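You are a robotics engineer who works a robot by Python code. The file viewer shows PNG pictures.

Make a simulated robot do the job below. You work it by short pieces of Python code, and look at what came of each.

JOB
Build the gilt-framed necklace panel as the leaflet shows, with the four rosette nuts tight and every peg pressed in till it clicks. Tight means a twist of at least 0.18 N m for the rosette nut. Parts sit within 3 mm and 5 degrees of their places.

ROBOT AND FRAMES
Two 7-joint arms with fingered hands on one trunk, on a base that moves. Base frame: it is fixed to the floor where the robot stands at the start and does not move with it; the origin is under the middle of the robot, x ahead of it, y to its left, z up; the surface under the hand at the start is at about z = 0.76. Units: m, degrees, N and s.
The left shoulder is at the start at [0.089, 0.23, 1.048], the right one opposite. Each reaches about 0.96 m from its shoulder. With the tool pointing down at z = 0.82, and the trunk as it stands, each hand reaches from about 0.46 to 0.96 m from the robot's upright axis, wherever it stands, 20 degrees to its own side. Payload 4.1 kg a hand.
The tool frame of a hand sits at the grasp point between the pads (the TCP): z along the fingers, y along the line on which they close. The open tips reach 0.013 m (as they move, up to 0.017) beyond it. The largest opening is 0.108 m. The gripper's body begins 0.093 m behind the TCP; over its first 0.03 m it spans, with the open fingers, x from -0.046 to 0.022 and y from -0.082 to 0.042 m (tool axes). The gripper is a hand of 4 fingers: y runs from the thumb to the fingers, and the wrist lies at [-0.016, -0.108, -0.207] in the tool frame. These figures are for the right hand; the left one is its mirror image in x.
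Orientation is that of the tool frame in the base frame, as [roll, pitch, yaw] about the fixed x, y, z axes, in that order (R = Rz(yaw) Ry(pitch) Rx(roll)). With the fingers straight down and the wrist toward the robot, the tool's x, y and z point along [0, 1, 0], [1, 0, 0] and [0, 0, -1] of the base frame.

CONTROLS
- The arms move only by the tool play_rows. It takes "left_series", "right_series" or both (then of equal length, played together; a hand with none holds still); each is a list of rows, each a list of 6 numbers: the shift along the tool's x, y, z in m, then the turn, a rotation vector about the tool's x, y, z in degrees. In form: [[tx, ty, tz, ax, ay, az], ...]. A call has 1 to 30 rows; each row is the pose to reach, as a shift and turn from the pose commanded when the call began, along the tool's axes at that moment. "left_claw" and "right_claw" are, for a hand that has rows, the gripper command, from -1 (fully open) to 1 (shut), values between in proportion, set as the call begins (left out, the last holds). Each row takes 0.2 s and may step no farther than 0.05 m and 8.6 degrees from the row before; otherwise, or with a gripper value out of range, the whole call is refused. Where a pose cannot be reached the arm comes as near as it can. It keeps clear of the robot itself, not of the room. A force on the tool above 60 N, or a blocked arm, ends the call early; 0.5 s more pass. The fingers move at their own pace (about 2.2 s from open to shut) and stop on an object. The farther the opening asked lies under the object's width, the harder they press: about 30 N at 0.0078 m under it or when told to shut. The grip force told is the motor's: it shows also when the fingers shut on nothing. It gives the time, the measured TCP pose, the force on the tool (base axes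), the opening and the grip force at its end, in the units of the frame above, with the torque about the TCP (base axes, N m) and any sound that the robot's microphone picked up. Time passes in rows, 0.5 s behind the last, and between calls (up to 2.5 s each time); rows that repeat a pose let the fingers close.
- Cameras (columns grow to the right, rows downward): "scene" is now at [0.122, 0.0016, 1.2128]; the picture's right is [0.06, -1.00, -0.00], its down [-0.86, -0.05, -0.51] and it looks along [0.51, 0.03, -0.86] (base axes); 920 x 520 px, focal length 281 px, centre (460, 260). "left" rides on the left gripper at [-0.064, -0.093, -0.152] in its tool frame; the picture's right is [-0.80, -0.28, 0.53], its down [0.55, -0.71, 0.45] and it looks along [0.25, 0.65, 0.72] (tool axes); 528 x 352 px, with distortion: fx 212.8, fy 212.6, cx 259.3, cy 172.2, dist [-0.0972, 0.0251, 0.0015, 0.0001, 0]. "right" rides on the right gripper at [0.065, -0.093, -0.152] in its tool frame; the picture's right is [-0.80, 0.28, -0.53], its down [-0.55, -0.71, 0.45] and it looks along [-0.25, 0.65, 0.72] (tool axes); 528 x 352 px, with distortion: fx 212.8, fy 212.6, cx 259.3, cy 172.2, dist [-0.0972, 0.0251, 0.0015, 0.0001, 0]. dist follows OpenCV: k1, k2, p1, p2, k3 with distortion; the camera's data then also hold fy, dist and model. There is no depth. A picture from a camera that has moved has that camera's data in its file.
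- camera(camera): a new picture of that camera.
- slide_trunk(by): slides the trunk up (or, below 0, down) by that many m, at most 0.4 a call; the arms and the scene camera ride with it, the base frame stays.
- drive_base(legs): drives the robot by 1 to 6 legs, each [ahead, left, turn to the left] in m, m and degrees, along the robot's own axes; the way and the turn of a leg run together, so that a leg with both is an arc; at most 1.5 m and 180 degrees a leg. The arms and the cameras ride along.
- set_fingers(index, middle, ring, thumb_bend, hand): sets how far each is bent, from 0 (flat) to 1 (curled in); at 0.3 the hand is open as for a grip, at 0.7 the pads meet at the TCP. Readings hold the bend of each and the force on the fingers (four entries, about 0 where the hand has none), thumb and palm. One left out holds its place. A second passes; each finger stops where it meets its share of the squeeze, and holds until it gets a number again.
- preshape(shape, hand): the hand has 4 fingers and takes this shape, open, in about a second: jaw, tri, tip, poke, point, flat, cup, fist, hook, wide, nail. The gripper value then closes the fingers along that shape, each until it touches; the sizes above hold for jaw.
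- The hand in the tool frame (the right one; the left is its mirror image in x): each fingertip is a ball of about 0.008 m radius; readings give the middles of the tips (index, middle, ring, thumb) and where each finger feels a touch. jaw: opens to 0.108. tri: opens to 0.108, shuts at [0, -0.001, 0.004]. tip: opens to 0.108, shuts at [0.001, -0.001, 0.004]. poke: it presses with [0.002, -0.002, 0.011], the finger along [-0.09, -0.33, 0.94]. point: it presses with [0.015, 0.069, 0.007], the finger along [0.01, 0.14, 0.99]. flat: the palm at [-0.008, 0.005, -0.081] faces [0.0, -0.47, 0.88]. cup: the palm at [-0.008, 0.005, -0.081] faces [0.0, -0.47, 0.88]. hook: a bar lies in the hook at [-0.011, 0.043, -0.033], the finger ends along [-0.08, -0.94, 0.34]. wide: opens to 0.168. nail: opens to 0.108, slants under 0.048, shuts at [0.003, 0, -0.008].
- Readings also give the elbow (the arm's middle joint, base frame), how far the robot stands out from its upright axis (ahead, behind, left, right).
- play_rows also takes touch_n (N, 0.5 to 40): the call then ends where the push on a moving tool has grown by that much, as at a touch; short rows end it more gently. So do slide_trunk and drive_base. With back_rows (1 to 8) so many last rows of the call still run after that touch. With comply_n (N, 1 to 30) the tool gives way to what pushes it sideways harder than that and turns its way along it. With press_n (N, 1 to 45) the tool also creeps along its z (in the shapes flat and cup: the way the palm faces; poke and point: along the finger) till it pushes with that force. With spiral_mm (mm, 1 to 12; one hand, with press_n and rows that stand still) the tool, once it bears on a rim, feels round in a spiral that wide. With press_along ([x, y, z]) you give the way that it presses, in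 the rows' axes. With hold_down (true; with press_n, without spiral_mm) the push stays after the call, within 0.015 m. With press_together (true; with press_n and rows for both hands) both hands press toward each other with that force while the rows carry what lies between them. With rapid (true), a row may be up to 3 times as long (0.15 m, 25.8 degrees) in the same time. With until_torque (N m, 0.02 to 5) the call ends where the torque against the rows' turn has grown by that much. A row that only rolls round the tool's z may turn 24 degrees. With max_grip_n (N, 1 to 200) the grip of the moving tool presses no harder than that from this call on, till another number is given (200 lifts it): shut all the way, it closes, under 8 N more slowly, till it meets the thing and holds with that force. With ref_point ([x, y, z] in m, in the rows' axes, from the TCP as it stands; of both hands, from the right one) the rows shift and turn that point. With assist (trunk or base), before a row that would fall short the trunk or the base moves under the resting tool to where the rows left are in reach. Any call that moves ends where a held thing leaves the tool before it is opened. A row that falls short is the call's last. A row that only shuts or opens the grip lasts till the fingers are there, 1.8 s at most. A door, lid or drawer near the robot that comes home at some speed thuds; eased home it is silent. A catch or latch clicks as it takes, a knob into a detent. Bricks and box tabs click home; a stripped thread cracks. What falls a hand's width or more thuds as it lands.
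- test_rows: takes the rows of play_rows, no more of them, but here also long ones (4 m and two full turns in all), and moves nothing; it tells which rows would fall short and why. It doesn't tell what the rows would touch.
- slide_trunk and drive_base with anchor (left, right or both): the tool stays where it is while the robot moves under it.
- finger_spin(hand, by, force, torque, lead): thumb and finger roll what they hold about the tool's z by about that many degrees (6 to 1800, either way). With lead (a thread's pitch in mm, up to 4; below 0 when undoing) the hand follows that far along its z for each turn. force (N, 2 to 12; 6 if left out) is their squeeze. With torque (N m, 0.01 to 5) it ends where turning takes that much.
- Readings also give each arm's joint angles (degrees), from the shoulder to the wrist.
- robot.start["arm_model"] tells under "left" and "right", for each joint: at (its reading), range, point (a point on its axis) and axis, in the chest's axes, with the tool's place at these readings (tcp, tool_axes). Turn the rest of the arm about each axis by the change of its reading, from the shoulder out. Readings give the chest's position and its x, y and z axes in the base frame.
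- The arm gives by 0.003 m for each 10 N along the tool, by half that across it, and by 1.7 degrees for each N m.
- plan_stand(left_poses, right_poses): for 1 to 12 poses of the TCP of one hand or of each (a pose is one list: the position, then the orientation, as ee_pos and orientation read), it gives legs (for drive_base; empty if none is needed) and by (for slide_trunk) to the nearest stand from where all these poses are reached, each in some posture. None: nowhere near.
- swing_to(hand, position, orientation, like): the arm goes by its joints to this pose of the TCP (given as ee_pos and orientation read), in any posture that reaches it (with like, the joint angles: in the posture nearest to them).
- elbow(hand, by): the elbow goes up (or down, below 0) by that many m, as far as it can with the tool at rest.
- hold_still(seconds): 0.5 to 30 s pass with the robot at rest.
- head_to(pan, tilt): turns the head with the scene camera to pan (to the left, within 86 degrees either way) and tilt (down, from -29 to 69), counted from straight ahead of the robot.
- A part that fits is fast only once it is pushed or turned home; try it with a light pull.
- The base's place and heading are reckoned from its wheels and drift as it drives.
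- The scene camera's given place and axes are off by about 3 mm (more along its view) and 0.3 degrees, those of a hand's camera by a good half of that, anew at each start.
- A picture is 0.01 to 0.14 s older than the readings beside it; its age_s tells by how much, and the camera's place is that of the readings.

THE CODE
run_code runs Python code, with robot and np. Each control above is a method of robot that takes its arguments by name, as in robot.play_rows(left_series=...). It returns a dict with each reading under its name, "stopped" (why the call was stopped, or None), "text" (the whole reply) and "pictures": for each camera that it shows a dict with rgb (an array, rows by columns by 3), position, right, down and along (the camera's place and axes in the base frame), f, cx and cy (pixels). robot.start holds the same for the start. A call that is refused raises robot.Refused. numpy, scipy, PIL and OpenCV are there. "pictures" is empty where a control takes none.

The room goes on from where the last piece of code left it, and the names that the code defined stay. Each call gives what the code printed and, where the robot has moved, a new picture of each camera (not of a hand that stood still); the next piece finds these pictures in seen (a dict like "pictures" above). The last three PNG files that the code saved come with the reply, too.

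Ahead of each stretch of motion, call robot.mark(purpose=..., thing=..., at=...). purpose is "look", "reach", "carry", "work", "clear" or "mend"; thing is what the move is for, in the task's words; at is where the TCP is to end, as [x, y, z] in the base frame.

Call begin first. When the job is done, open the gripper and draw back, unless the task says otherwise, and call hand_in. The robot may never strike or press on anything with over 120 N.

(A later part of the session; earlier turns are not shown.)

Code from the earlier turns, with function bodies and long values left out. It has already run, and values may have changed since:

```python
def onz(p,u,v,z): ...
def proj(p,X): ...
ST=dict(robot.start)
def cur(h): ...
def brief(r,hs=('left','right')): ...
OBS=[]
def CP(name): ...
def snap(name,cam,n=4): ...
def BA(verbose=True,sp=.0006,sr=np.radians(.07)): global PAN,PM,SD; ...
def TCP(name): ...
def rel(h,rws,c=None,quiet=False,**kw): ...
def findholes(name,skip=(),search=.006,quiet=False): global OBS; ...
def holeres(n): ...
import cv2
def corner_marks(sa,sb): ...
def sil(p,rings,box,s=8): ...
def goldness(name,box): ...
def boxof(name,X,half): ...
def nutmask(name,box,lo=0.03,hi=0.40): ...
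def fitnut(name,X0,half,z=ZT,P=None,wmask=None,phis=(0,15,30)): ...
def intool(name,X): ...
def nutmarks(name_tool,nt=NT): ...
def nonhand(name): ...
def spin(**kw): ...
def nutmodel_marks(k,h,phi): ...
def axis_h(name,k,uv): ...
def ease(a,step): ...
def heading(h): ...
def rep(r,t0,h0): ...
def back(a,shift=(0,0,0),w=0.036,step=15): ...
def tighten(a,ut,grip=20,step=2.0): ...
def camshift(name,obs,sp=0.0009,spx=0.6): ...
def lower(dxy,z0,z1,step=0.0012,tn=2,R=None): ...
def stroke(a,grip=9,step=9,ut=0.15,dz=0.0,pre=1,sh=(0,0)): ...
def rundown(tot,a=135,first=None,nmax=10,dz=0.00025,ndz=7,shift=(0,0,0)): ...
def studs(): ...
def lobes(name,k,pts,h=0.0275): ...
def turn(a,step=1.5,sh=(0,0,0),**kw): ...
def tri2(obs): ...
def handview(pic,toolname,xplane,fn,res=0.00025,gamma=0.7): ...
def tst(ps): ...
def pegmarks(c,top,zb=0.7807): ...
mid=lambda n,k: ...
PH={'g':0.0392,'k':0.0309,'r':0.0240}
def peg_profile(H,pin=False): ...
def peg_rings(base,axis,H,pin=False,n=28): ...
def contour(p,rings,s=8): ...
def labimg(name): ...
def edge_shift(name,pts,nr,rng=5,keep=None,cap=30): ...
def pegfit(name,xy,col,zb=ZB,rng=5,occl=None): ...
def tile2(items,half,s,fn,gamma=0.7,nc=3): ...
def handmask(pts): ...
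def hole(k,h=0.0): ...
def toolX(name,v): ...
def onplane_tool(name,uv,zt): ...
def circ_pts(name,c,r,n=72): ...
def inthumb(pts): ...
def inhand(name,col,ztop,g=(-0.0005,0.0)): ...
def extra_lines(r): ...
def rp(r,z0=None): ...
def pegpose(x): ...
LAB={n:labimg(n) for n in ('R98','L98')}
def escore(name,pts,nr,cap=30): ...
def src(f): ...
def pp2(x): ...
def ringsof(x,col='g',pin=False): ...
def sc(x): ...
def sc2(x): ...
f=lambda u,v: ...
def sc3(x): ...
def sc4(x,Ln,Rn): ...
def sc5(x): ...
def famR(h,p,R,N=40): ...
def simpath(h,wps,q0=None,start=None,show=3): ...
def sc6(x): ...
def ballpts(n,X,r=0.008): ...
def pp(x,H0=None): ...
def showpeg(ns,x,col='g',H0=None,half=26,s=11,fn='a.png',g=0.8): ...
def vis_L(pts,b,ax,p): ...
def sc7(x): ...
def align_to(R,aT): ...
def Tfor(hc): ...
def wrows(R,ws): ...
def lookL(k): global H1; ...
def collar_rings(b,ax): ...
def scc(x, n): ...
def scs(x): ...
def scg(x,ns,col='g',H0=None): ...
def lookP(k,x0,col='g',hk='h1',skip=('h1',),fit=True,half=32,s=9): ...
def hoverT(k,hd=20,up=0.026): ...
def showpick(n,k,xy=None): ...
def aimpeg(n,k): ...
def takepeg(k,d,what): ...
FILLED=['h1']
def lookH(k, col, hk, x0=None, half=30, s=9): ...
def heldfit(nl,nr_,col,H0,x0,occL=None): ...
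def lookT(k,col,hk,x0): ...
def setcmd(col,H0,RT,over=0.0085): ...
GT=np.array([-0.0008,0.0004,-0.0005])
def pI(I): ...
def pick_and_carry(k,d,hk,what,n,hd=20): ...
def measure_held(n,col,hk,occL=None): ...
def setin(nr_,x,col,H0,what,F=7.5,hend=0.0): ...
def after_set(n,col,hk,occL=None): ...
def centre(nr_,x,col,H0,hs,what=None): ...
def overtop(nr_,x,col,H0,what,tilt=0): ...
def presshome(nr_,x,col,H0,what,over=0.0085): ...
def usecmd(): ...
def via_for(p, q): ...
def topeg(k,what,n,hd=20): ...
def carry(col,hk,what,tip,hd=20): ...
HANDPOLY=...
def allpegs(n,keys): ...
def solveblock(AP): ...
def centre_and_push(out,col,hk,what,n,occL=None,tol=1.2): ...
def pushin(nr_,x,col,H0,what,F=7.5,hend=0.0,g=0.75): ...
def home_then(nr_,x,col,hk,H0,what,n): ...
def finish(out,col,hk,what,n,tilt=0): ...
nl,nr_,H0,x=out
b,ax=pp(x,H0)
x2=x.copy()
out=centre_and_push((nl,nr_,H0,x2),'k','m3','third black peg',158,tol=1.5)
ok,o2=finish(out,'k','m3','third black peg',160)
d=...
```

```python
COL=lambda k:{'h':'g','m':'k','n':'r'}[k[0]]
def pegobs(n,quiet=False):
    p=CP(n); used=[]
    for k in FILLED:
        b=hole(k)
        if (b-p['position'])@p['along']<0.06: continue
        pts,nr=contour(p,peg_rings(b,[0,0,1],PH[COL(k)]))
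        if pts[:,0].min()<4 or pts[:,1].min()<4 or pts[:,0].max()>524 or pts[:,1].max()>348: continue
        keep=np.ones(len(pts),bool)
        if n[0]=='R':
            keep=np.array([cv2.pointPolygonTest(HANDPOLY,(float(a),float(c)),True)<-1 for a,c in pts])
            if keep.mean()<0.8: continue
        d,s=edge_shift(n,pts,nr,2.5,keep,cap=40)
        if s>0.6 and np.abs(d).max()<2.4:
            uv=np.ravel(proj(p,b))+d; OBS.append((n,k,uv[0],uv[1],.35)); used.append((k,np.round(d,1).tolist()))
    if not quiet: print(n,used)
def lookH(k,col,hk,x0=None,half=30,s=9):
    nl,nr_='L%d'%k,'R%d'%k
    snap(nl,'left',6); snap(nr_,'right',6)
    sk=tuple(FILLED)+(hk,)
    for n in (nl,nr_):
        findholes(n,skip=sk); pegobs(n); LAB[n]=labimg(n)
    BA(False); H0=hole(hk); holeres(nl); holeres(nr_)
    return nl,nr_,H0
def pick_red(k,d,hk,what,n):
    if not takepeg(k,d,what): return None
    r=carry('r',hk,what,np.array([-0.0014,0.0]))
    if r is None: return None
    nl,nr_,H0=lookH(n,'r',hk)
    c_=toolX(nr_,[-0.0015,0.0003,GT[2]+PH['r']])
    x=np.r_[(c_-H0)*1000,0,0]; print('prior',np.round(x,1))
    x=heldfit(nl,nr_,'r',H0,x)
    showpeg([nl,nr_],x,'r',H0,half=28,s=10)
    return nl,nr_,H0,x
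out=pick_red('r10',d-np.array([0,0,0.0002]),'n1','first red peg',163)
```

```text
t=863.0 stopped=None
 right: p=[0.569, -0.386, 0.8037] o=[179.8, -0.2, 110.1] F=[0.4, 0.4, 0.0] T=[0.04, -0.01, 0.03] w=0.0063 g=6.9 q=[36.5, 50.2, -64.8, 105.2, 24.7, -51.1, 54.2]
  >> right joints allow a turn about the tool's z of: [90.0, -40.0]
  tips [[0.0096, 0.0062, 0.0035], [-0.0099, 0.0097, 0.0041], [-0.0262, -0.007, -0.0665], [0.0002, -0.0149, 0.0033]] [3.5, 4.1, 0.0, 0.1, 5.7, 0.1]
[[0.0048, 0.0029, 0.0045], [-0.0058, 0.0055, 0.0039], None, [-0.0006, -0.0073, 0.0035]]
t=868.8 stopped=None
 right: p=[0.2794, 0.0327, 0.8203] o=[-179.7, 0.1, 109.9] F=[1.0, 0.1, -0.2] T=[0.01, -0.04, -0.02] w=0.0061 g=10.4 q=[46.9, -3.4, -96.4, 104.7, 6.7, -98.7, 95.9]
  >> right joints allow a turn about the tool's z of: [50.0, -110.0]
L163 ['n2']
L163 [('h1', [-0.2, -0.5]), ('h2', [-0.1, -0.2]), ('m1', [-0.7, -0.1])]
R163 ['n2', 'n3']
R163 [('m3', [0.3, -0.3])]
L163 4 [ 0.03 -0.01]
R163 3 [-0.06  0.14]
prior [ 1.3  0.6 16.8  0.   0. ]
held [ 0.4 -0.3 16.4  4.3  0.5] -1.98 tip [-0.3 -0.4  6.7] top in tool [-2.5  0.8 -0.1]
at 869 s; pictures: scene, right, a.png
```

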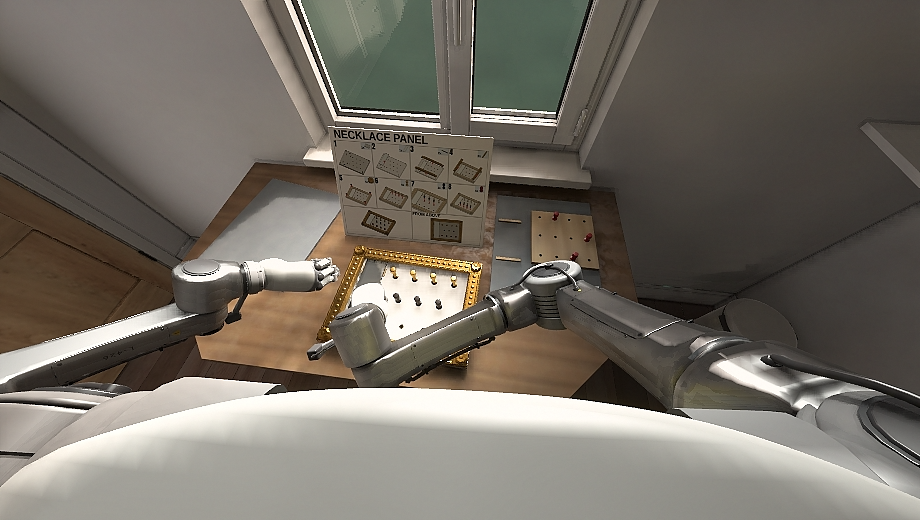

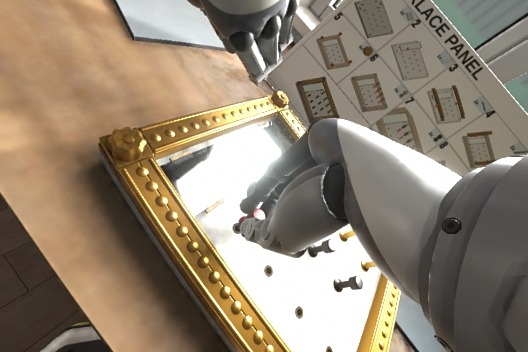

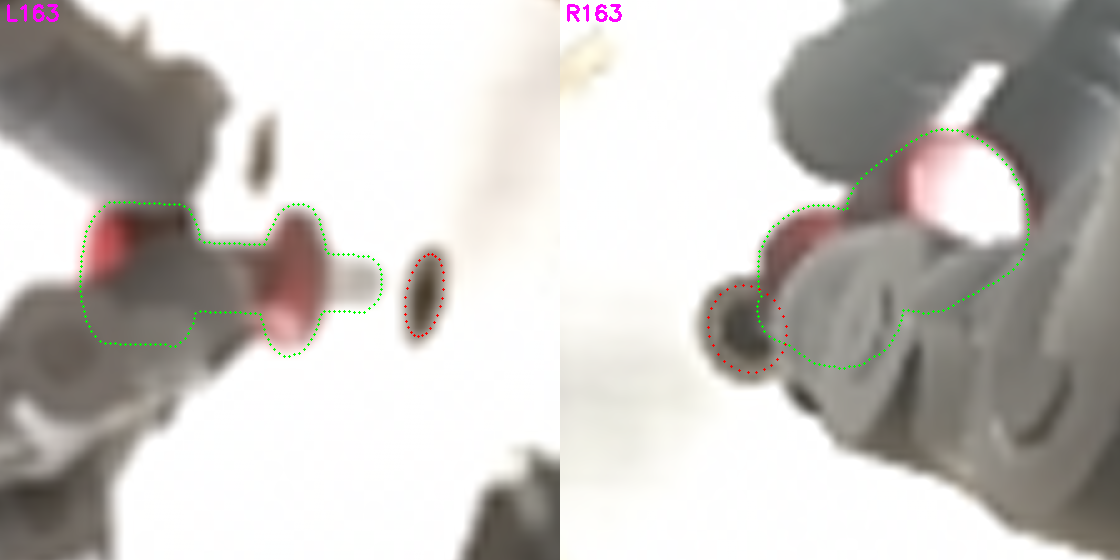

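```python
nl,nr_,H0,x=out; x=x.copy(); x[3]=3.3; x[0]=0.25
out=centre_and_push((nl,nr_,H0,x),'r','n1','first red peg',164,tol=1.6)
```

```text
L164 []
L164 [('h1', [-0.2, -0.5]), ('h2', [-0.1, -0.4]), ('m1', [-0.6, -0.2])]
R164 ['n2', 'n3']
R164 [('m3', [0.6, 0.0])]
L164 3 [0.05 0.08]
R164 3 [-0.09  0.12]
held [-0.1  0.2 11.3  1.1 -0.3] -1.98 tip [-0.3  0.3  1.5] top in tool [-2.6  0.7  0.1]
t=872.5 stopped=stopped in row 11 (right hand): the force on the tool changed by as much as was asked; the commanded pose now lies on the row's line, as far along as the tool got
 right: p=[0.2784, 0.0323, 0.8086] o=[176.9, 0.5, 109.9] F=[-0.5, 0.2, 1.2] T=[0.05, 0.0, -0.01] w=0.0053 g=10.3 q=[46.0, -3.5, -99.3, 103.1, 2.5, -97.9, 97.3]
  >> right joints allow a turn about the tool's z of: [20.0, -120.0]
  >> stopped in row 11 (right hand): the force on the tool changed by as much as was asked; the commanded pose now lies on the row's line, as far along as the tool got
  tips [[0.0092, 0.005, 0.0041], [-0.0086, 0.0088, 0.0038], [-0.0276, -0.0043, -0.0704], [0.0, -0.0131, 0.0029]] [4.1, 7.3, 0.0, 0.0, 7.9, 0.0]
[[0.0049, 0.003, 0.0041], [-0.0069, 0.0053, 0.0045], None, [-0.0007, -0.0071, 0.0031]]
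L165 []
L165 [('h1', [-0.2, -0.5]), ('h2', [-0.1, -0.3]), ('m1', [-0.5, -0.1])]
R165 ['n2', 'n3']
R165 [('m3', [0.2, -0.6])]
L165 3 [0.05 0.07]
R165 3 [-0.05  0.15]
held [-0.1  0.1  5.1  2.3 -3. ] -1.89 tip [-0.5  0.6 -4.6] top in tool [-2.8  0.1 -0.3]
at 873 s; pictures: scene, right, b.png, a.png
```

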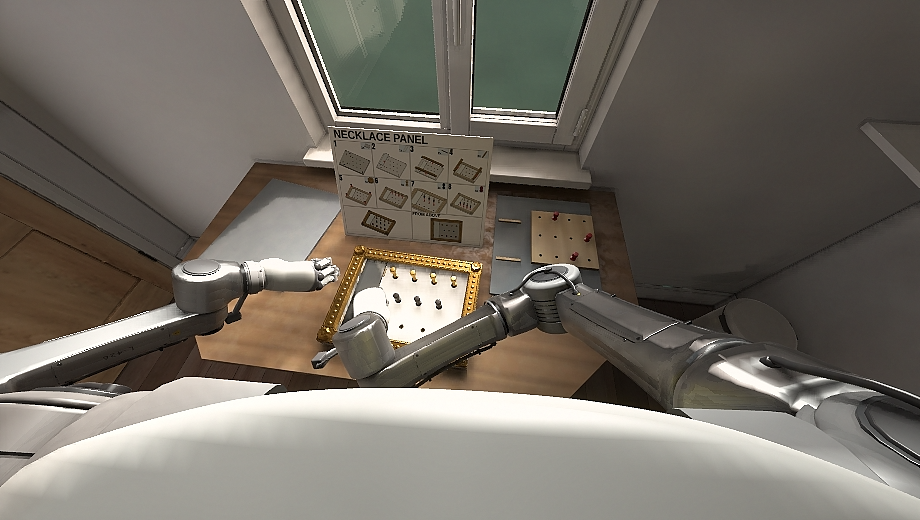

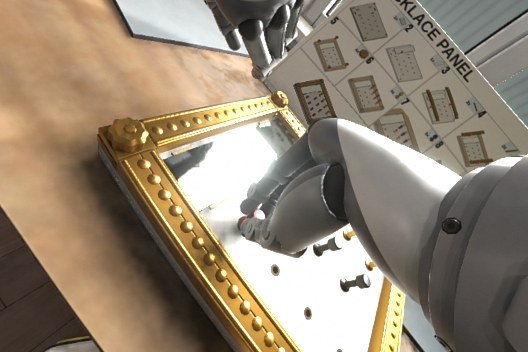

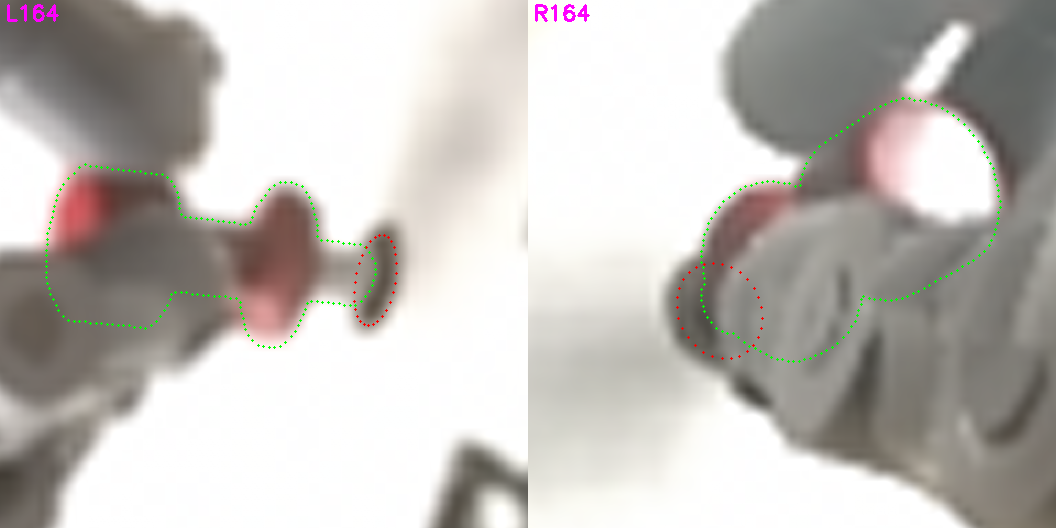

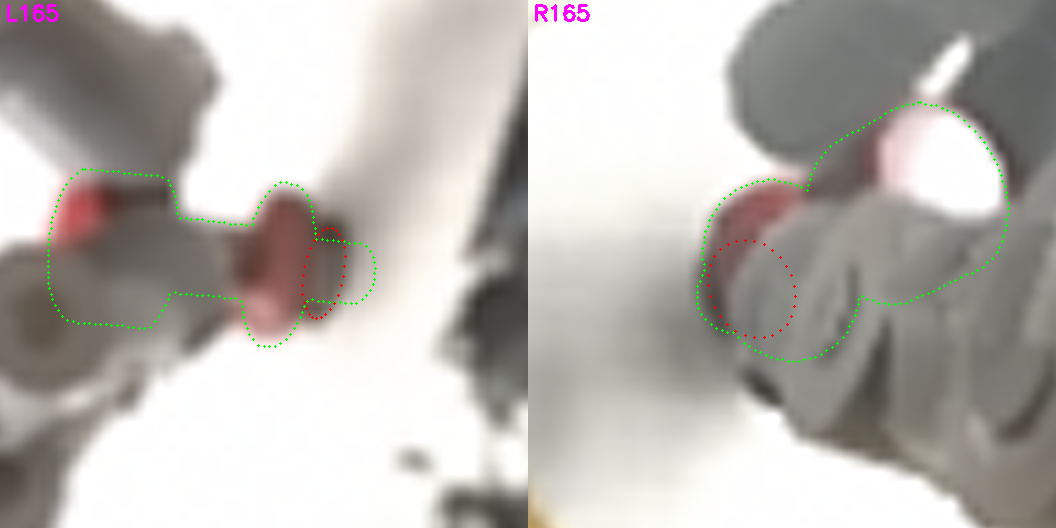

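```python
ok,o2=finish(out,'r','n1','first red peg',166,tilt=6)
if ok: d,s_=topeg('r22','second red peg','R168')
```

```text
t=875.5 stopped=None
 right: p=[0.2639, 0.0149, 0.8282] o=[-174.2, 0.1, 110.0] F=[-0.2, 0.1, -0.7] T=[0.01, 0.03, -0.01] w=0.0258 g=0.1 q=[51.3, -1.5, -96.5, 110.3, 16.1, -100.6, 100.1]
  >> right joints allow a turn about the tool's z of: [60.0, -100.0]
  tips [[0.0095, 0.02, 0.0034], [-0.0084, 0.0202, 0.0042], [-0.0266, -0.0088, -0.06], [-0.0009, -0.0208, 0.0028]] [0.0, 0.0, 0.0, 0.1, 0.0, 0.0]
L166 ['n3']
L166 [('h1', [-0.2, -0.5]), ('h2', [-0.0, -0.3]), ('m1', [-0.6, -0.1]), ('m2', [-0.5, -0.3])]
R166 ['n3', 'n4']
R166 []
L166 5 [0.04 0.07]
R166 2 [-0.02  0.  ]
peg [-0.3  0.   5.3  0.5 -0.5] -1.59 top [-0.1 -0.2 29.3] ball [ 0.  -0.9 43. ]
t=878.8 stopped=None
 right: p=[0.265, 0.0177, 0.8198] o=[-174.9, -0.3, 109.8] F=[-1.2, -3.3, 17.3] T=[0.14, -0.26, -0.03] w=0.025 g=0.0 q=[51.1, -1.5, -97.7, 108.6, 15.1, -98.6, 100.7]
 heard: snap
  >> right joints allow a turn about the tool's z of: [60.0, -110.0]
  >> heard: snap
  tips [[0.0089, 0.0183, 0.0028], [-0.0084, 0.0202, 0.0042], [-0.0266, -0.0088, -0.06], [-0.0009, -0.0208, 0.0028]] [16.5, 0.1, 0.1, 0.0, 0.0, 0.0]
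[[0.0045, 0.0188, 0.0113], None, None, None] [-1.75, -2.82, 17.2]
L167 ['n2', 'n3']
L167 [('h1', [-0.1, -0.5]), ('h2', [-0.2, -0.5]), ('h4', [-0.5, -0.3]), ('m1', [-0.6, -0.2])]
R167 ['n3', 'n4']
R167 [('m3', [0.3, -0.8])]
L167 6 [0.06 0.02]
R167 3 [-0.09  0.13]
peg [0.4 0.3 0.  0.9 1.1] -1.55 top [ 0.8  0.7 24. ] ball [-0.1  0.1 35.2]
HOME
t=882.6 stopped=None
 right: p=[0.4914, -0.475, 0.8282] o=[-179.6, -0.4, 109.9] F=[-0.2, -0.8, -0.9] T=[0.03, -0.01, 0.01] w=0.0367 g=0.1 q=[44.2, 72.0, -86.0, 117.7, 14.6, -38.1, 75.2]
  >> right joints allow a turn about the tool's z of: [120.0, -340.0]
r22 xy [ 0.4926 -0.4737] score 0.74 shift tool [ 1.4  1.7 23.5]
at 883 s; pictures: scene, right, b.png, c.png, a.png
```

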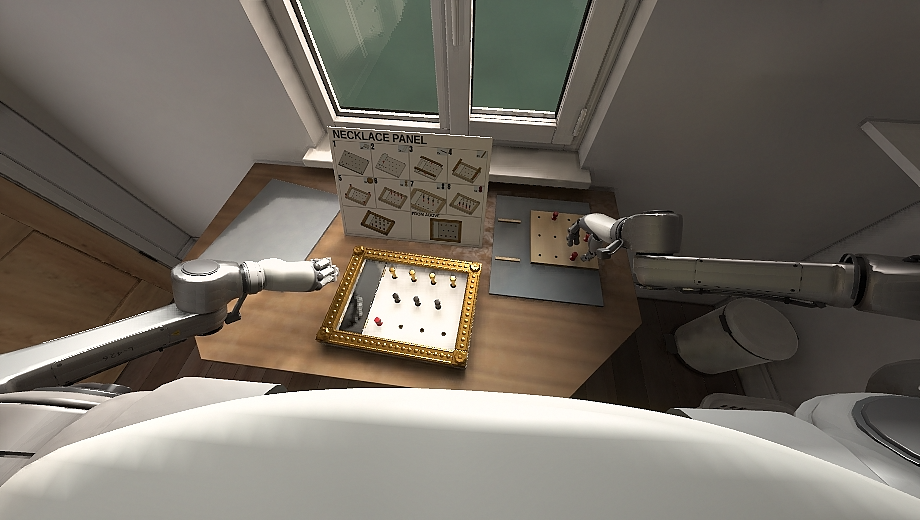

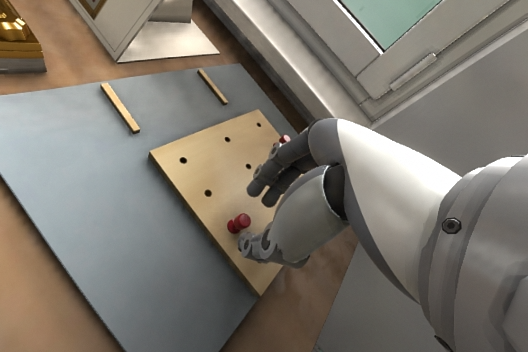

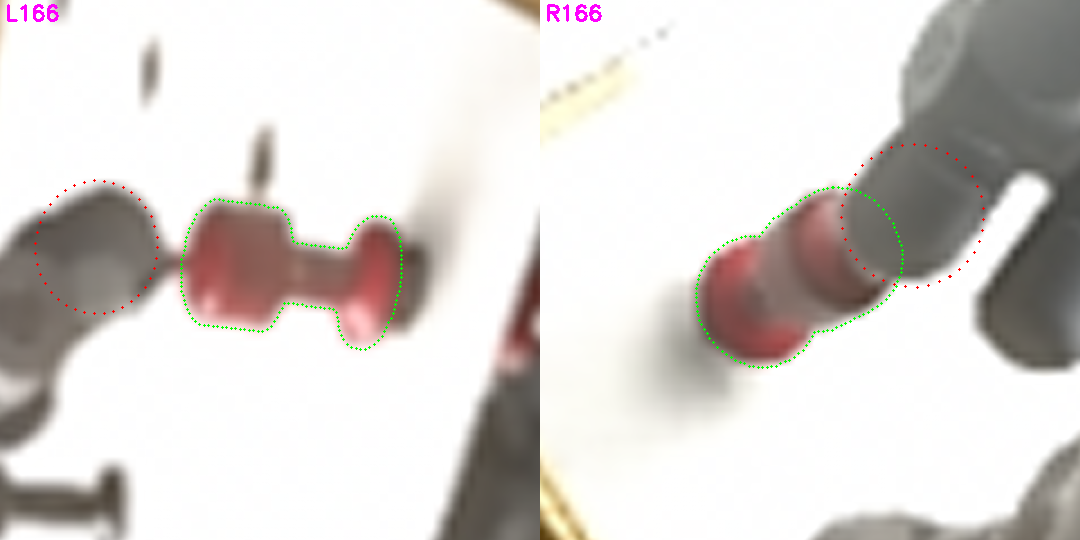

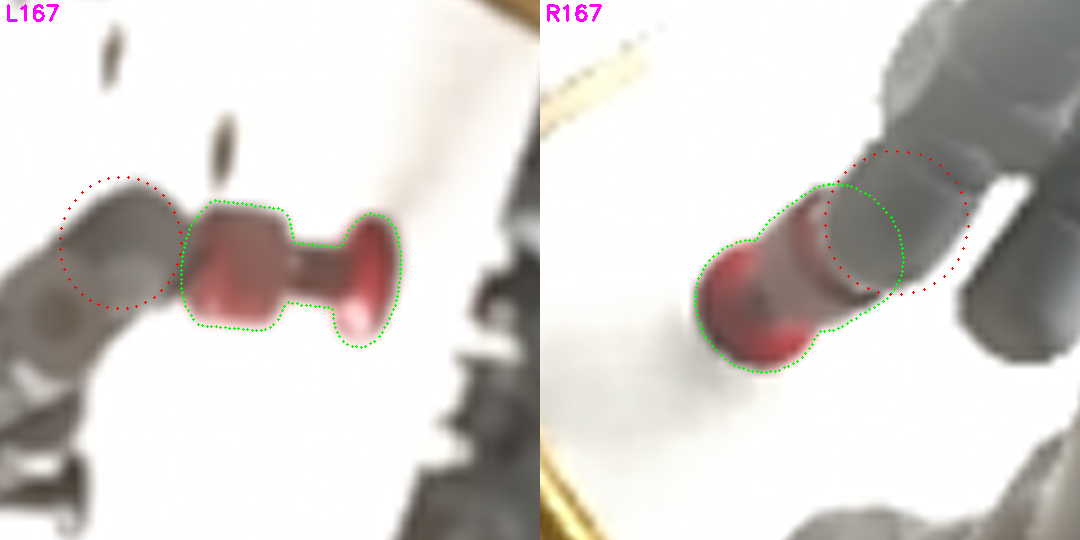

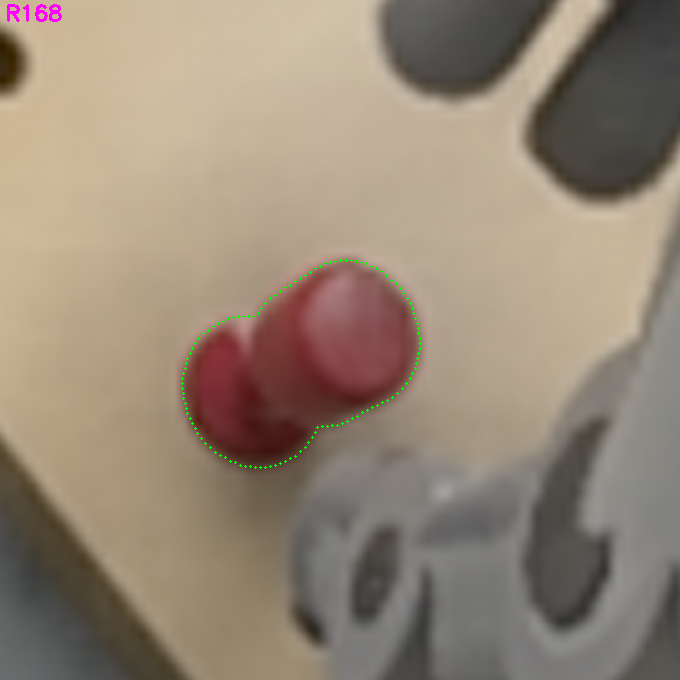

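```python
print(ST['right_elbow'],ST['stands out'])
out=pick_red('r22',d+np.array([0,0,0.0003]),'n2','second red peg',169)
```

```text
[0.2025, -0.7598, 1.1891] [0.616, 0.289, 0.687, 0.649]
t=886.0 stopped=None
 right: p=[0.4922, -0.4729, 0.805] o=[-179.8, -0.4, 109.8] F=[0.9, 0.9, 0.6] T=[0.0, 0.03, 0.02] w=0.009 g=4.2 q=[42.6, 69.7, -86.5, 114.5, 11.6, -36.9, 76.8]
  >> right joints allow a turn about the tool's z of: [120.0, -340.0]
  tips [[0.0094, 0.0062, 0.0048], [-0.0095, 0.0099, 0.0045], [-0.0266, -0.0088, -0.06], [0.0001, -0.0168, 0.0028]] [0.8, 0.2, 0.0, 0.0, 0.8, 0.0]
[[0.0043, 0.0019, 0.0049], None, None, [-0.0014, -0.0103, 0.0024]]
t=891.6 stopped=None
 right: p=[0.2708, -0.0207, 0.8204] o=[-179.9, 0.1, 109.9] F=[-0.1, 0.3, 0.2] T=[0.03, -0.01, -0.03] w=0.0087 g=7.1 q=[47.4, 3.8, -99.8, 114.2, 5.6, -100.7, 99.2]
  >> right joints allow a turn about the tool's z of: [20.0, -140.0]
L169 []
L169 [('h1', [0.2, -0.3]), ('h2', [0.2, -0.2]), ('m1', [-0.2, -0.0]), ('m2', [-0.2, -0.1]), ('n1', [-0.1, 0.0])]
R169 ['n3', 'n4']
R169 [('n1', [0.2, -0.7])]
L169 5 [-0.01  0.03]
R169 3 [-0.05  0.12]
prior [-0.5  0.2 17.3  0.   0. ]
held [-1.2 -0.6 17.5  2.1 -0.2] -1.98 tip [-1.6 -0.6  7.7] top in tool [-2.5  0.  -0.6]
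at 892 s; pictures: scene, right, a.png
```

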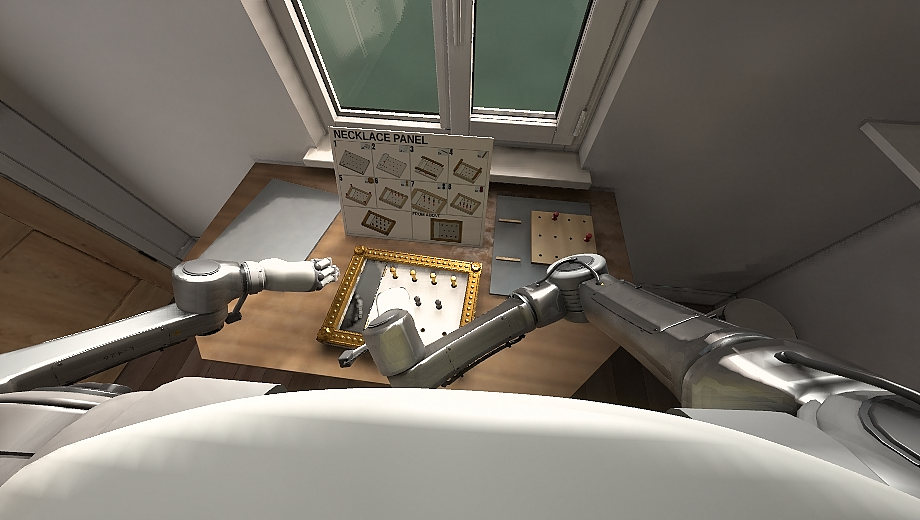

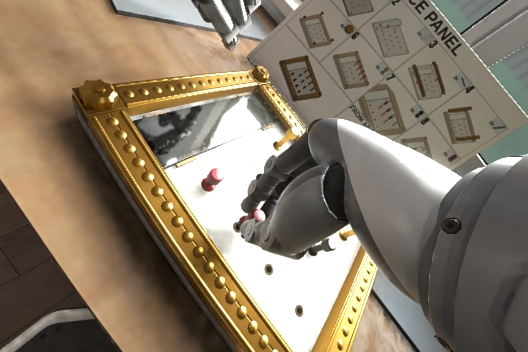

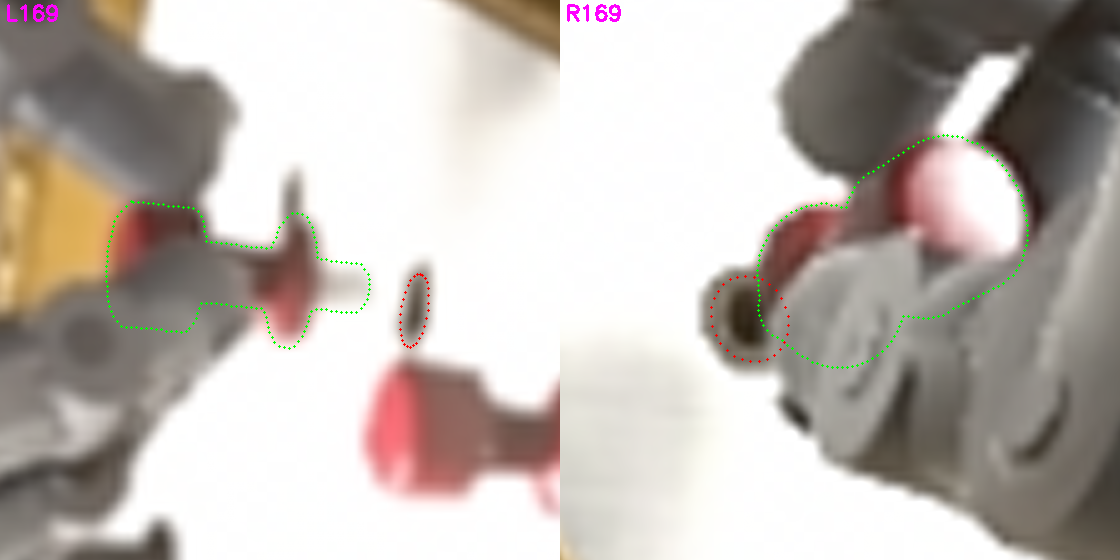

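```python
pS=seen['scene']; print('room corner',onz(pS,715,305,0.0),onz(pS,730,297,0.0))
out=centre_and_push(out,'r','n2','second red peg',170,tol=1.6)
```

```text
room corner [ 0.7314 -1.562   0.    ] [ 0.7855 -1.6658  0.    ]
L170 []
L170 [('h1', [0.2, -0.3]), ('h2', [0.2, -0.1]), ('m1', [-0.1, -0.0]), ('m2', [-0.2, -0.0]), ('n1', [-0.1, 0.0])]
R170 ['n3', 'n4']
R170 [('n1', [-0.1, -1.4])]
L170 5 [-0.01  0.02]
R170 3 [-0.03  0.14]
held [ 0.5 -0.2 11.4 -0.  -0.3] -2.06 tip [ 0.5 -0.1  1.6] top in tool [-2.5  0.2 -0.4]
t=895.4 stopped=stopped in row 11 (right hand): the force on the tool changed by as much as was asked; the commanded pose now lies on the row's line, as far along as the tool got
 right: p=[0.2709, -0.02, 0.8074] o=[177.8, 0.9, 110.0] F=[-0.4, 0.5, 2.0] T=[0.0, -0.01, -0.01] w=0.0077 g=10.4 q=[46.7, 3.4, -102.0, 112.1, 2.4, -100.0, 100.0]
  >> right joints allow a turn about the tool's z of: [20.0, -140.0]
  >> stopped in row 11 (right hand): the force on the tool changed by as much as was asked; the commanded pose now lies on the row's line, as far along as the tool got
  tips [[0.0092, 0.0063, 0.0041], [-0.0085, 0.0092, 0.0033], [-0.027, -0.0051, -0.0711], [0.0001, -0.014, 0.0027]] [4.0, 7.8, 0.0, 0.0, 8.7, 0.0]
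[[0.0051, 0.0024, 0.0038], [-0.0057, 0.0051, 0.0035], None, [-0.0011, -0.0081, 0.0025]]
L171 []
L171 [('h1', [0.3, -0.2]), ('h2', [0.3, -0.1]), ('m1', [-0.2, 0.1]), ('m2', [-0.2, 0.1]), ('n1', [-0.1, 0.2])]
R171 ['n3', 'n4']
R171 [('n1', [-0.5, -0.7])]
L171 5 [-0.01  0.01]
R171 3 [0.   0.09]
held [-0.6  0.4  5.2  1.4 -2. ] -2.06 tip [-0.9  0.8 -4.6] top in tool [-2.4 -0.  -0.8]
at 895 s; pictures: scene, right, b.png, a.png
```

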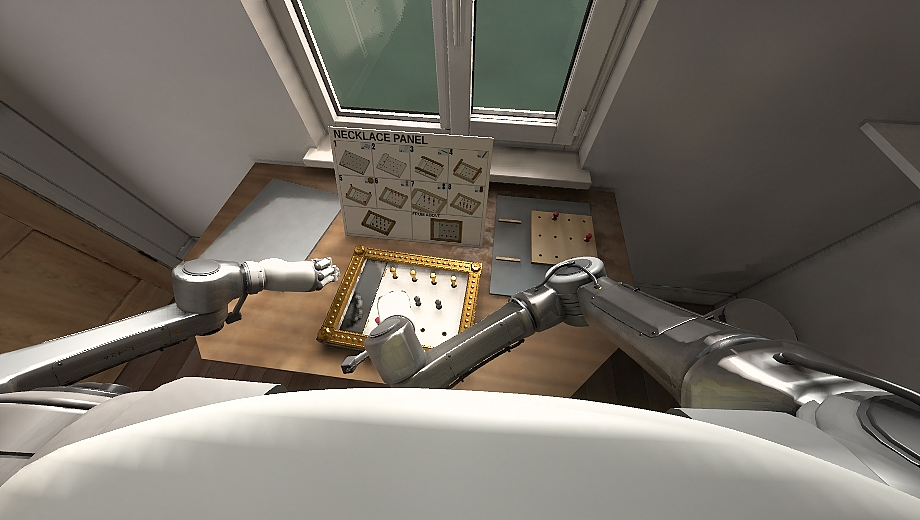

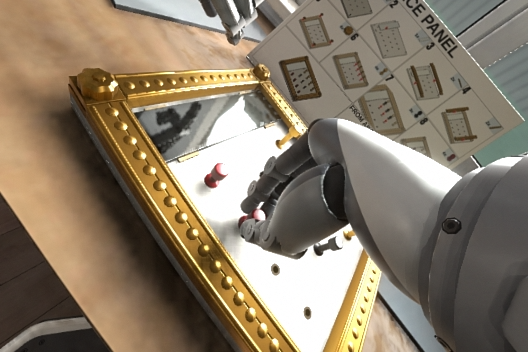

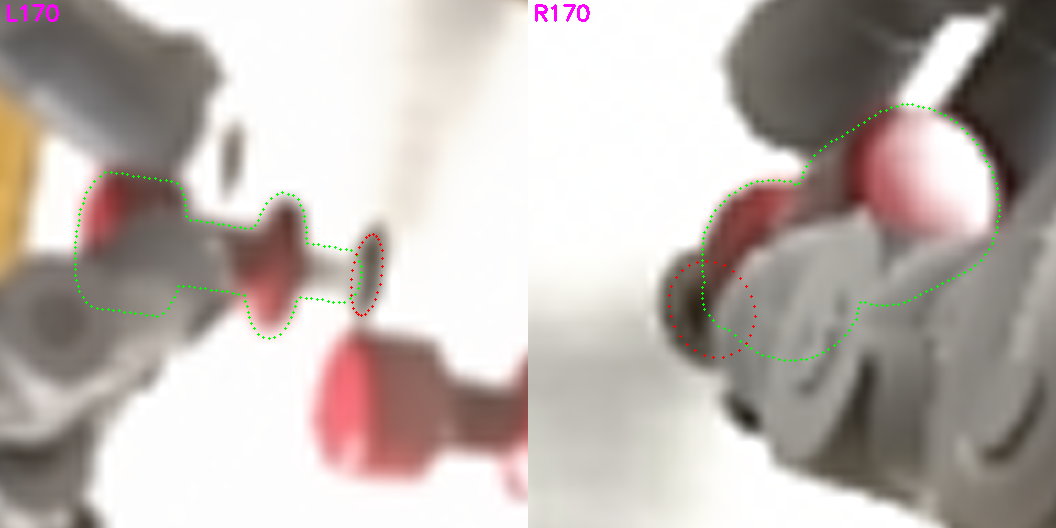

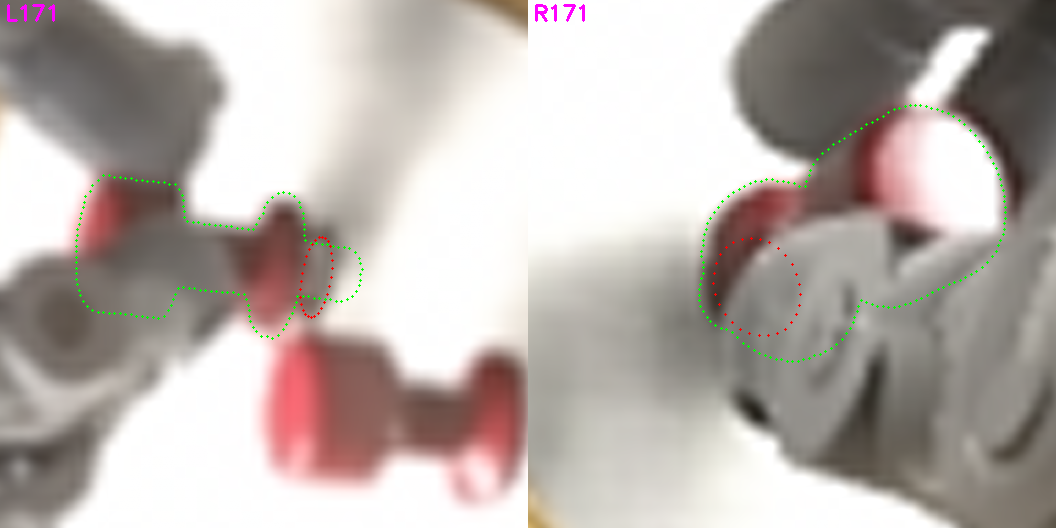

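```python
def takepeg(k,d,what):
    p,R=cur('right')
    robot.mark(purpose='reach',thing=what,at=[float(v) for v in p+R@d])
    r=rel('right',[[d[0]*min(1,2*f),d[1]*min(1,2*f),d[2]*f,0,0,0] for f in (0.25,0.55,0.8,0.95,1.0)],touch_n=4,quiet=True)
    if r['stopped']: print('STOP',r['stopped']); brief(r,('right',)); return False
    r=rel('right',[[0]*6]*3,c=1.0,max_grip_n=10)
    print(ST.get('right_touch'))
    return 0.004<ST['right_width']<0.012 and ST['right_finger_force']>5
ok,o2=finish(out,'r','n2','second red peg',172,tilt=6)
if ok: d,s_=topeg('r01','third red peg','R174')
```

```text
t=898.5 stopped=None
 right: p=[0.2578, -0.0393, 0.828] o=[-174.0, -0.2, 110.0] F=[0.1, -0.9, 0.2] T=[0.01, -0.03, 0.03] w=0.0249 g=0.0 q=[46.0, 5.5, -96.5, 118.7, 10.8, -103.2, 97.0]
  >> right joints allow a turn about the tool's z of: [20.0, -100.0]
  tips [[0.0104, 0.0181, 0.0039], [-0.0091, 0.0207, 0.0036], [-0.027, -0.0077, -0.06], [-0.0007, -0.0208, 0.0027]] [0.0, 0.1, 0.0, 0.1, 0.1, 0.0]
L172 ['n4']
L172 [('h1', [0.2, -0.3]), ('h2', [0.3, -0.2]), ('h3', [0.3, 0.2]), ('m1', [-0.2, 0.1]), ('m2', [-0.2, 0.1]), ('m3', [-0.1, 0.3]), ('n1', [-0.1, 0.1])]
R172 ['n4']
R172 [('h1', [-0.2, 0.1]), ('n1', [-0.1, -0.3])]
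L172 8 [-0.01 -0.03]
R172 3 [0.04 0.03]
peg [-0.6  0.1  5.5 -1.1 -0.6] -1.6 top [-1.1 -0.1 29.5] ball [-2.  -0.8 42.8]
t=901.8 stopped=None
 right: p=[0.2566, -0.0366, 0.8195] o=[-174.8, -0.6, 109.9] F=[-1.3, -3.6, 17.1] T=[0.18, -0.27, -0.03] w=0.0246 g=0.2 q=[45.4, 5.5, -97.3, 116.9, 9.3, -101.2, 97.0]
 heard: snap
  >> right joints allow a turn about the tool's z of: [20.0, -120.0]
  >> heard: snap
  tips [[0.0099, 0.0186, 0.0044], [-0.0091, 0.0207, 0.0036], [-0.027, -0.0077, -0.06], [-0.0007, -0.0208, 0.0027]] [17.9, 0.0, 0.0, 0.1, 0.0, 0.0]
[[0.0059, 0.0188, 0.0116], None, None, None] [-1.84, -2.68, 17.64]
L173 ['n4']
L173 [('h1', [0.3, -0.3]), ('h2', [0.3, -0.2]), ('m1', [0.0, -0.1]), ('m2', [-0.0, -0.1]), ('m3', [0.1, -0.1]), ('n1', [0.2, -0.1])]
R173 ['n4']
R173 [('h1', [-0.2, 0.8]), ('n1', [-0.5, 0.6])]
L173 7 [ 0.   -0.03]
R173 3 [ 0.02 -0.01]
peg [ 0.3  0.1 -0.1  1.1  0.8] -1.56 top [ 0.7  0.4 23.9] ball [-0.2  1.6 33.1]
HOME
t=905.9 stopped=None
 right: p=[0.6337, -0.4385, 0.8302] o=[179.9, 0.0, 110.2] F=[0.1, -0.4, 0.1] T=[0.02, 0.02, -0.04] w=0.0342 g=0.1 q=[54.1, 56.9, -82.4, 96.1, 36.1, -36.4, 57.7]
  >> right joints allow a turn about the tool's z of: [170.0, -20.0]
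r01 xy [ 0.6363 -0.4389] score 0.68 shift tool [ 0.2  1.7 25.9]
at 906 s; pictures: scene, right, b.png, c.png, a.png
```

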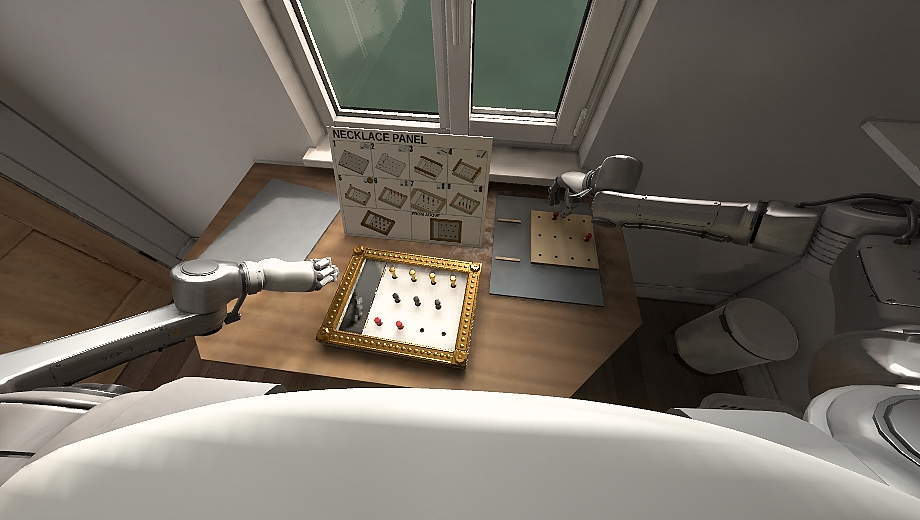

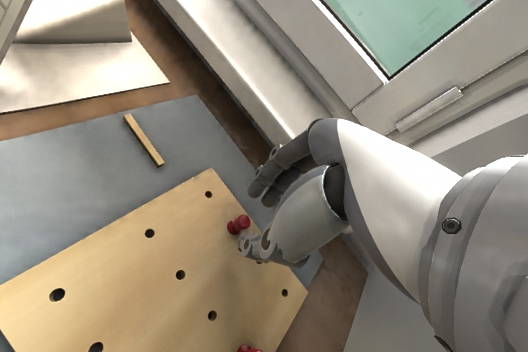

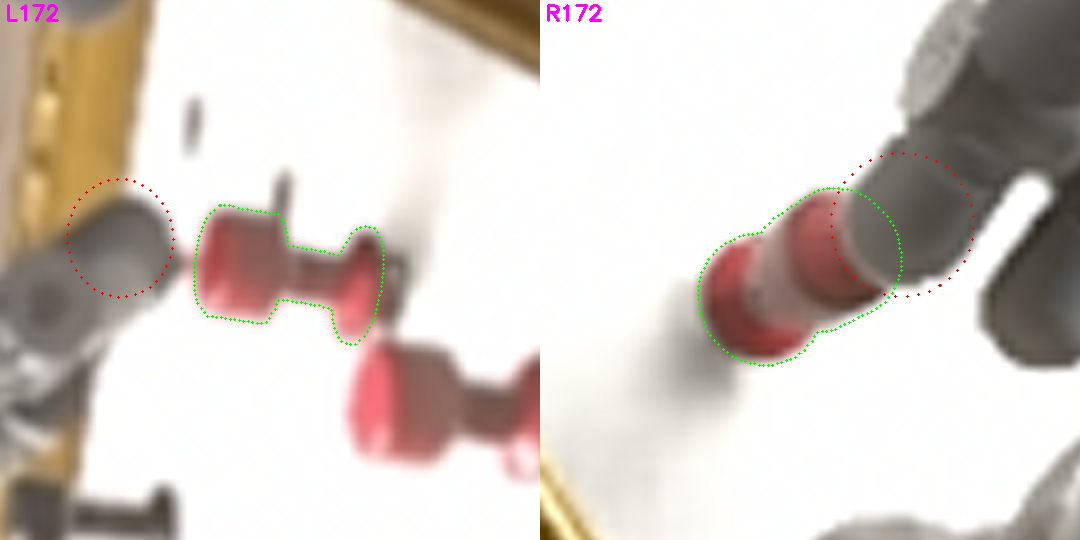

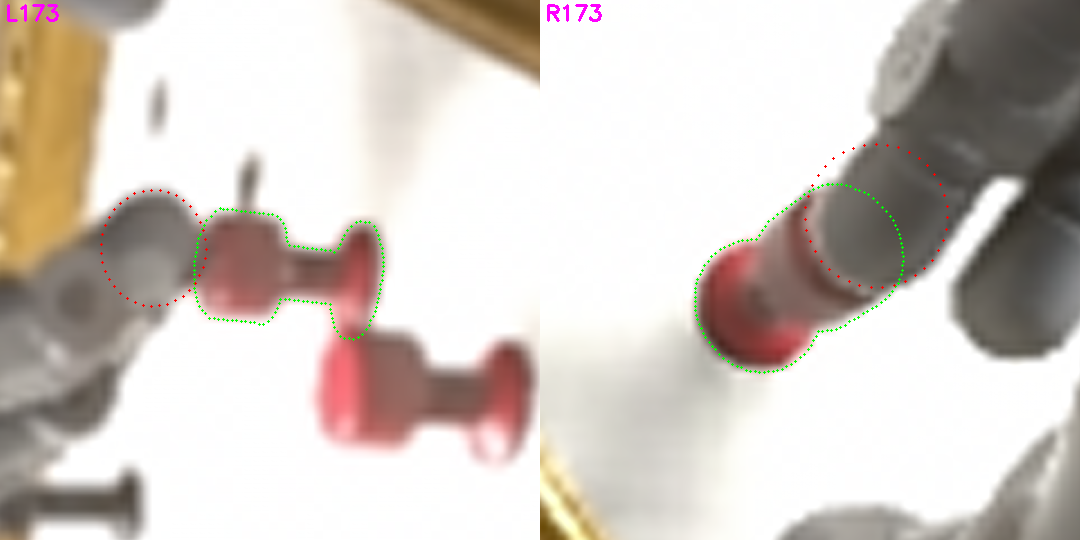

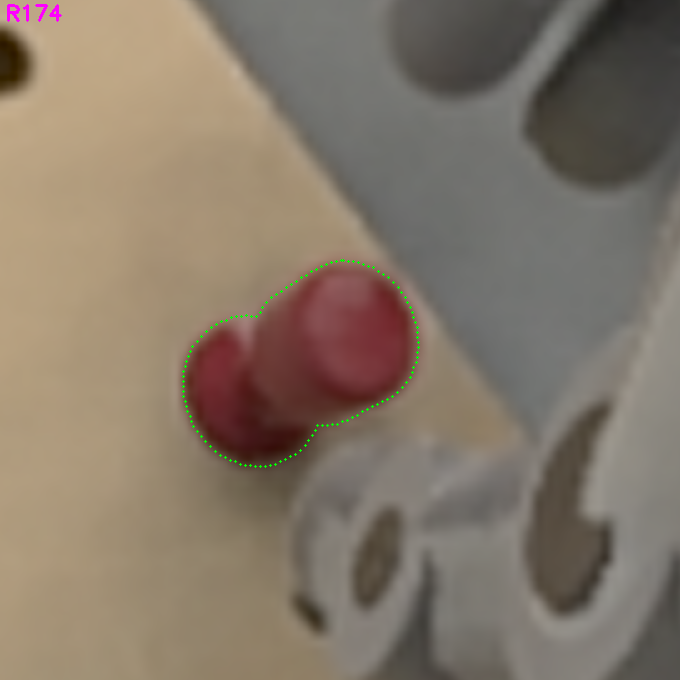

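```python
out=pick_red('r01',d-np.array([0,0,0.0002]),'n3','third red peg',175)
```

```text
t=909.4 stopped=None
 right: p=[0.6363, -0.438, 0.8042] o=[179.9, 0.0, 110.2] F=[1.1, 0.1, 1.1] T=[-0.04, -0.02, -0.03] w=0.0032 g=6.9 q=[52.4, 54.6, -82.9, 92.4, 33.8, -34.4, 58.4]
  >> right joints allow a turn about the tool's z of: [150.0, -20.0]
  tips [[0.0095, 0.0073, 0.0044], [-0.0082, 0.0084, 0.0044], [-0.0273, -0.0082, -0.0641], [-0.0003, -0.0137, 0.0038]] [3.0, 5.7, 0.1, 0.0, 7.5, 0.1]
[[0.0051, 0.0029, 0.0032], [-0.0058, 0.0037, 0.005], None, [-0.0013, -0.0076, 0.0035]]
at 909 s; pictures: scene, right
```

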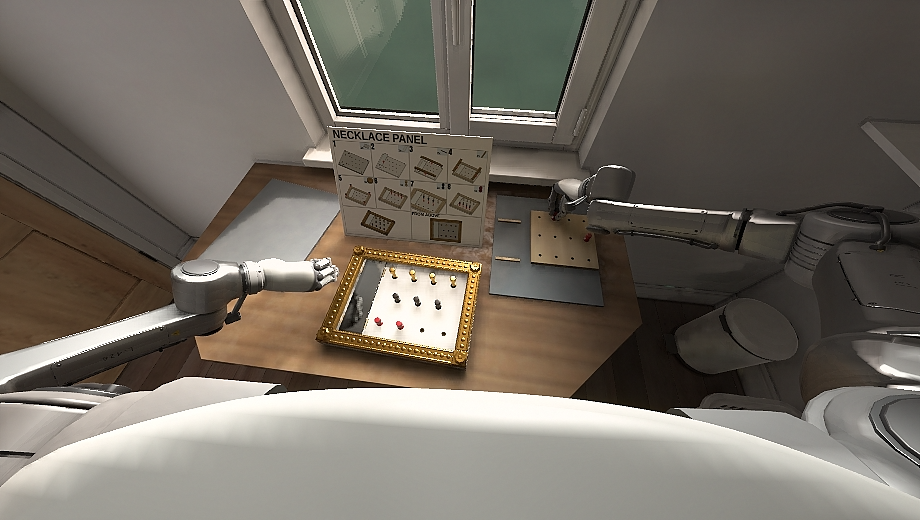

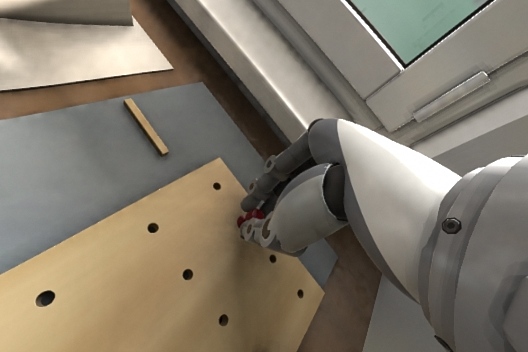

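```python
def carry_red(hk,what,n):
    r=carry('r',hk,what,np.array([-0.0016,-0.0002]))
    if r is None: return None
    nl,nr_,H0=lookH(n,'r',hk)
    c_=toolX(nr_,[-0.0018,0.0,GT[2]+PH['r']])
    x=np.r_[(c_-H0)*1000,1,0]; print('prior',np.round(x,1))
    x=heldfit(nl,nr_,'r',H0,x)
    showpeg([nl,nr_],x,'r',H0,half=28,s=10)
    return nl,nr_,H0,x
out=carry_red('n3','third red peg',175)
```

```text
t=915.0 stopped=None
 right: p=[0.2671, -0.0722, 0.8192] o=[-179.7, -0.1, 109.6] F=[-0.3, 0.6, 0.1] T=[-0.02, -0.03, 0.01] w=0.0027 g=7.1 q=[43.1, 10.8, -99.9, 121.3, 0.6, -101.8, 96.5]
  >> right joints allow a turn about the tool's z of: [20.0, -150.0]
L175 []
L175 [('h1', [0.2, -0.3]), ('h2', [0.2, -0.2]), ('h3', [0.3, -0.1]), ('m1', [-0.1, -0.1]), ('m2', [-0.1, -0.2]), ('m3', [-0.1, -0.1]), ('n1', [-0.0, -0.1]), ('n2', [-0.1, -0.1])]
R175 ['n4']
R175 [('h1', [-0.4, -0.1]), ('m1', [-0.2, -0.8]), ('n1', [-0.3, -1.0]), ('n2', [-0.4, -0.8])]
L175 8 [-0.01  0.02]
R175 5 [0.   0.09]
prior [ 1.4  2.1 16.3  1.   0. ]
held [-0.1  2.8 15.4  1.8  1.4] -2.09 tip [-0.4  2.6  5.6] top in tool [-0.3 -0.3  0.4]
at 915 s; pictures: scene, right, a.png
```

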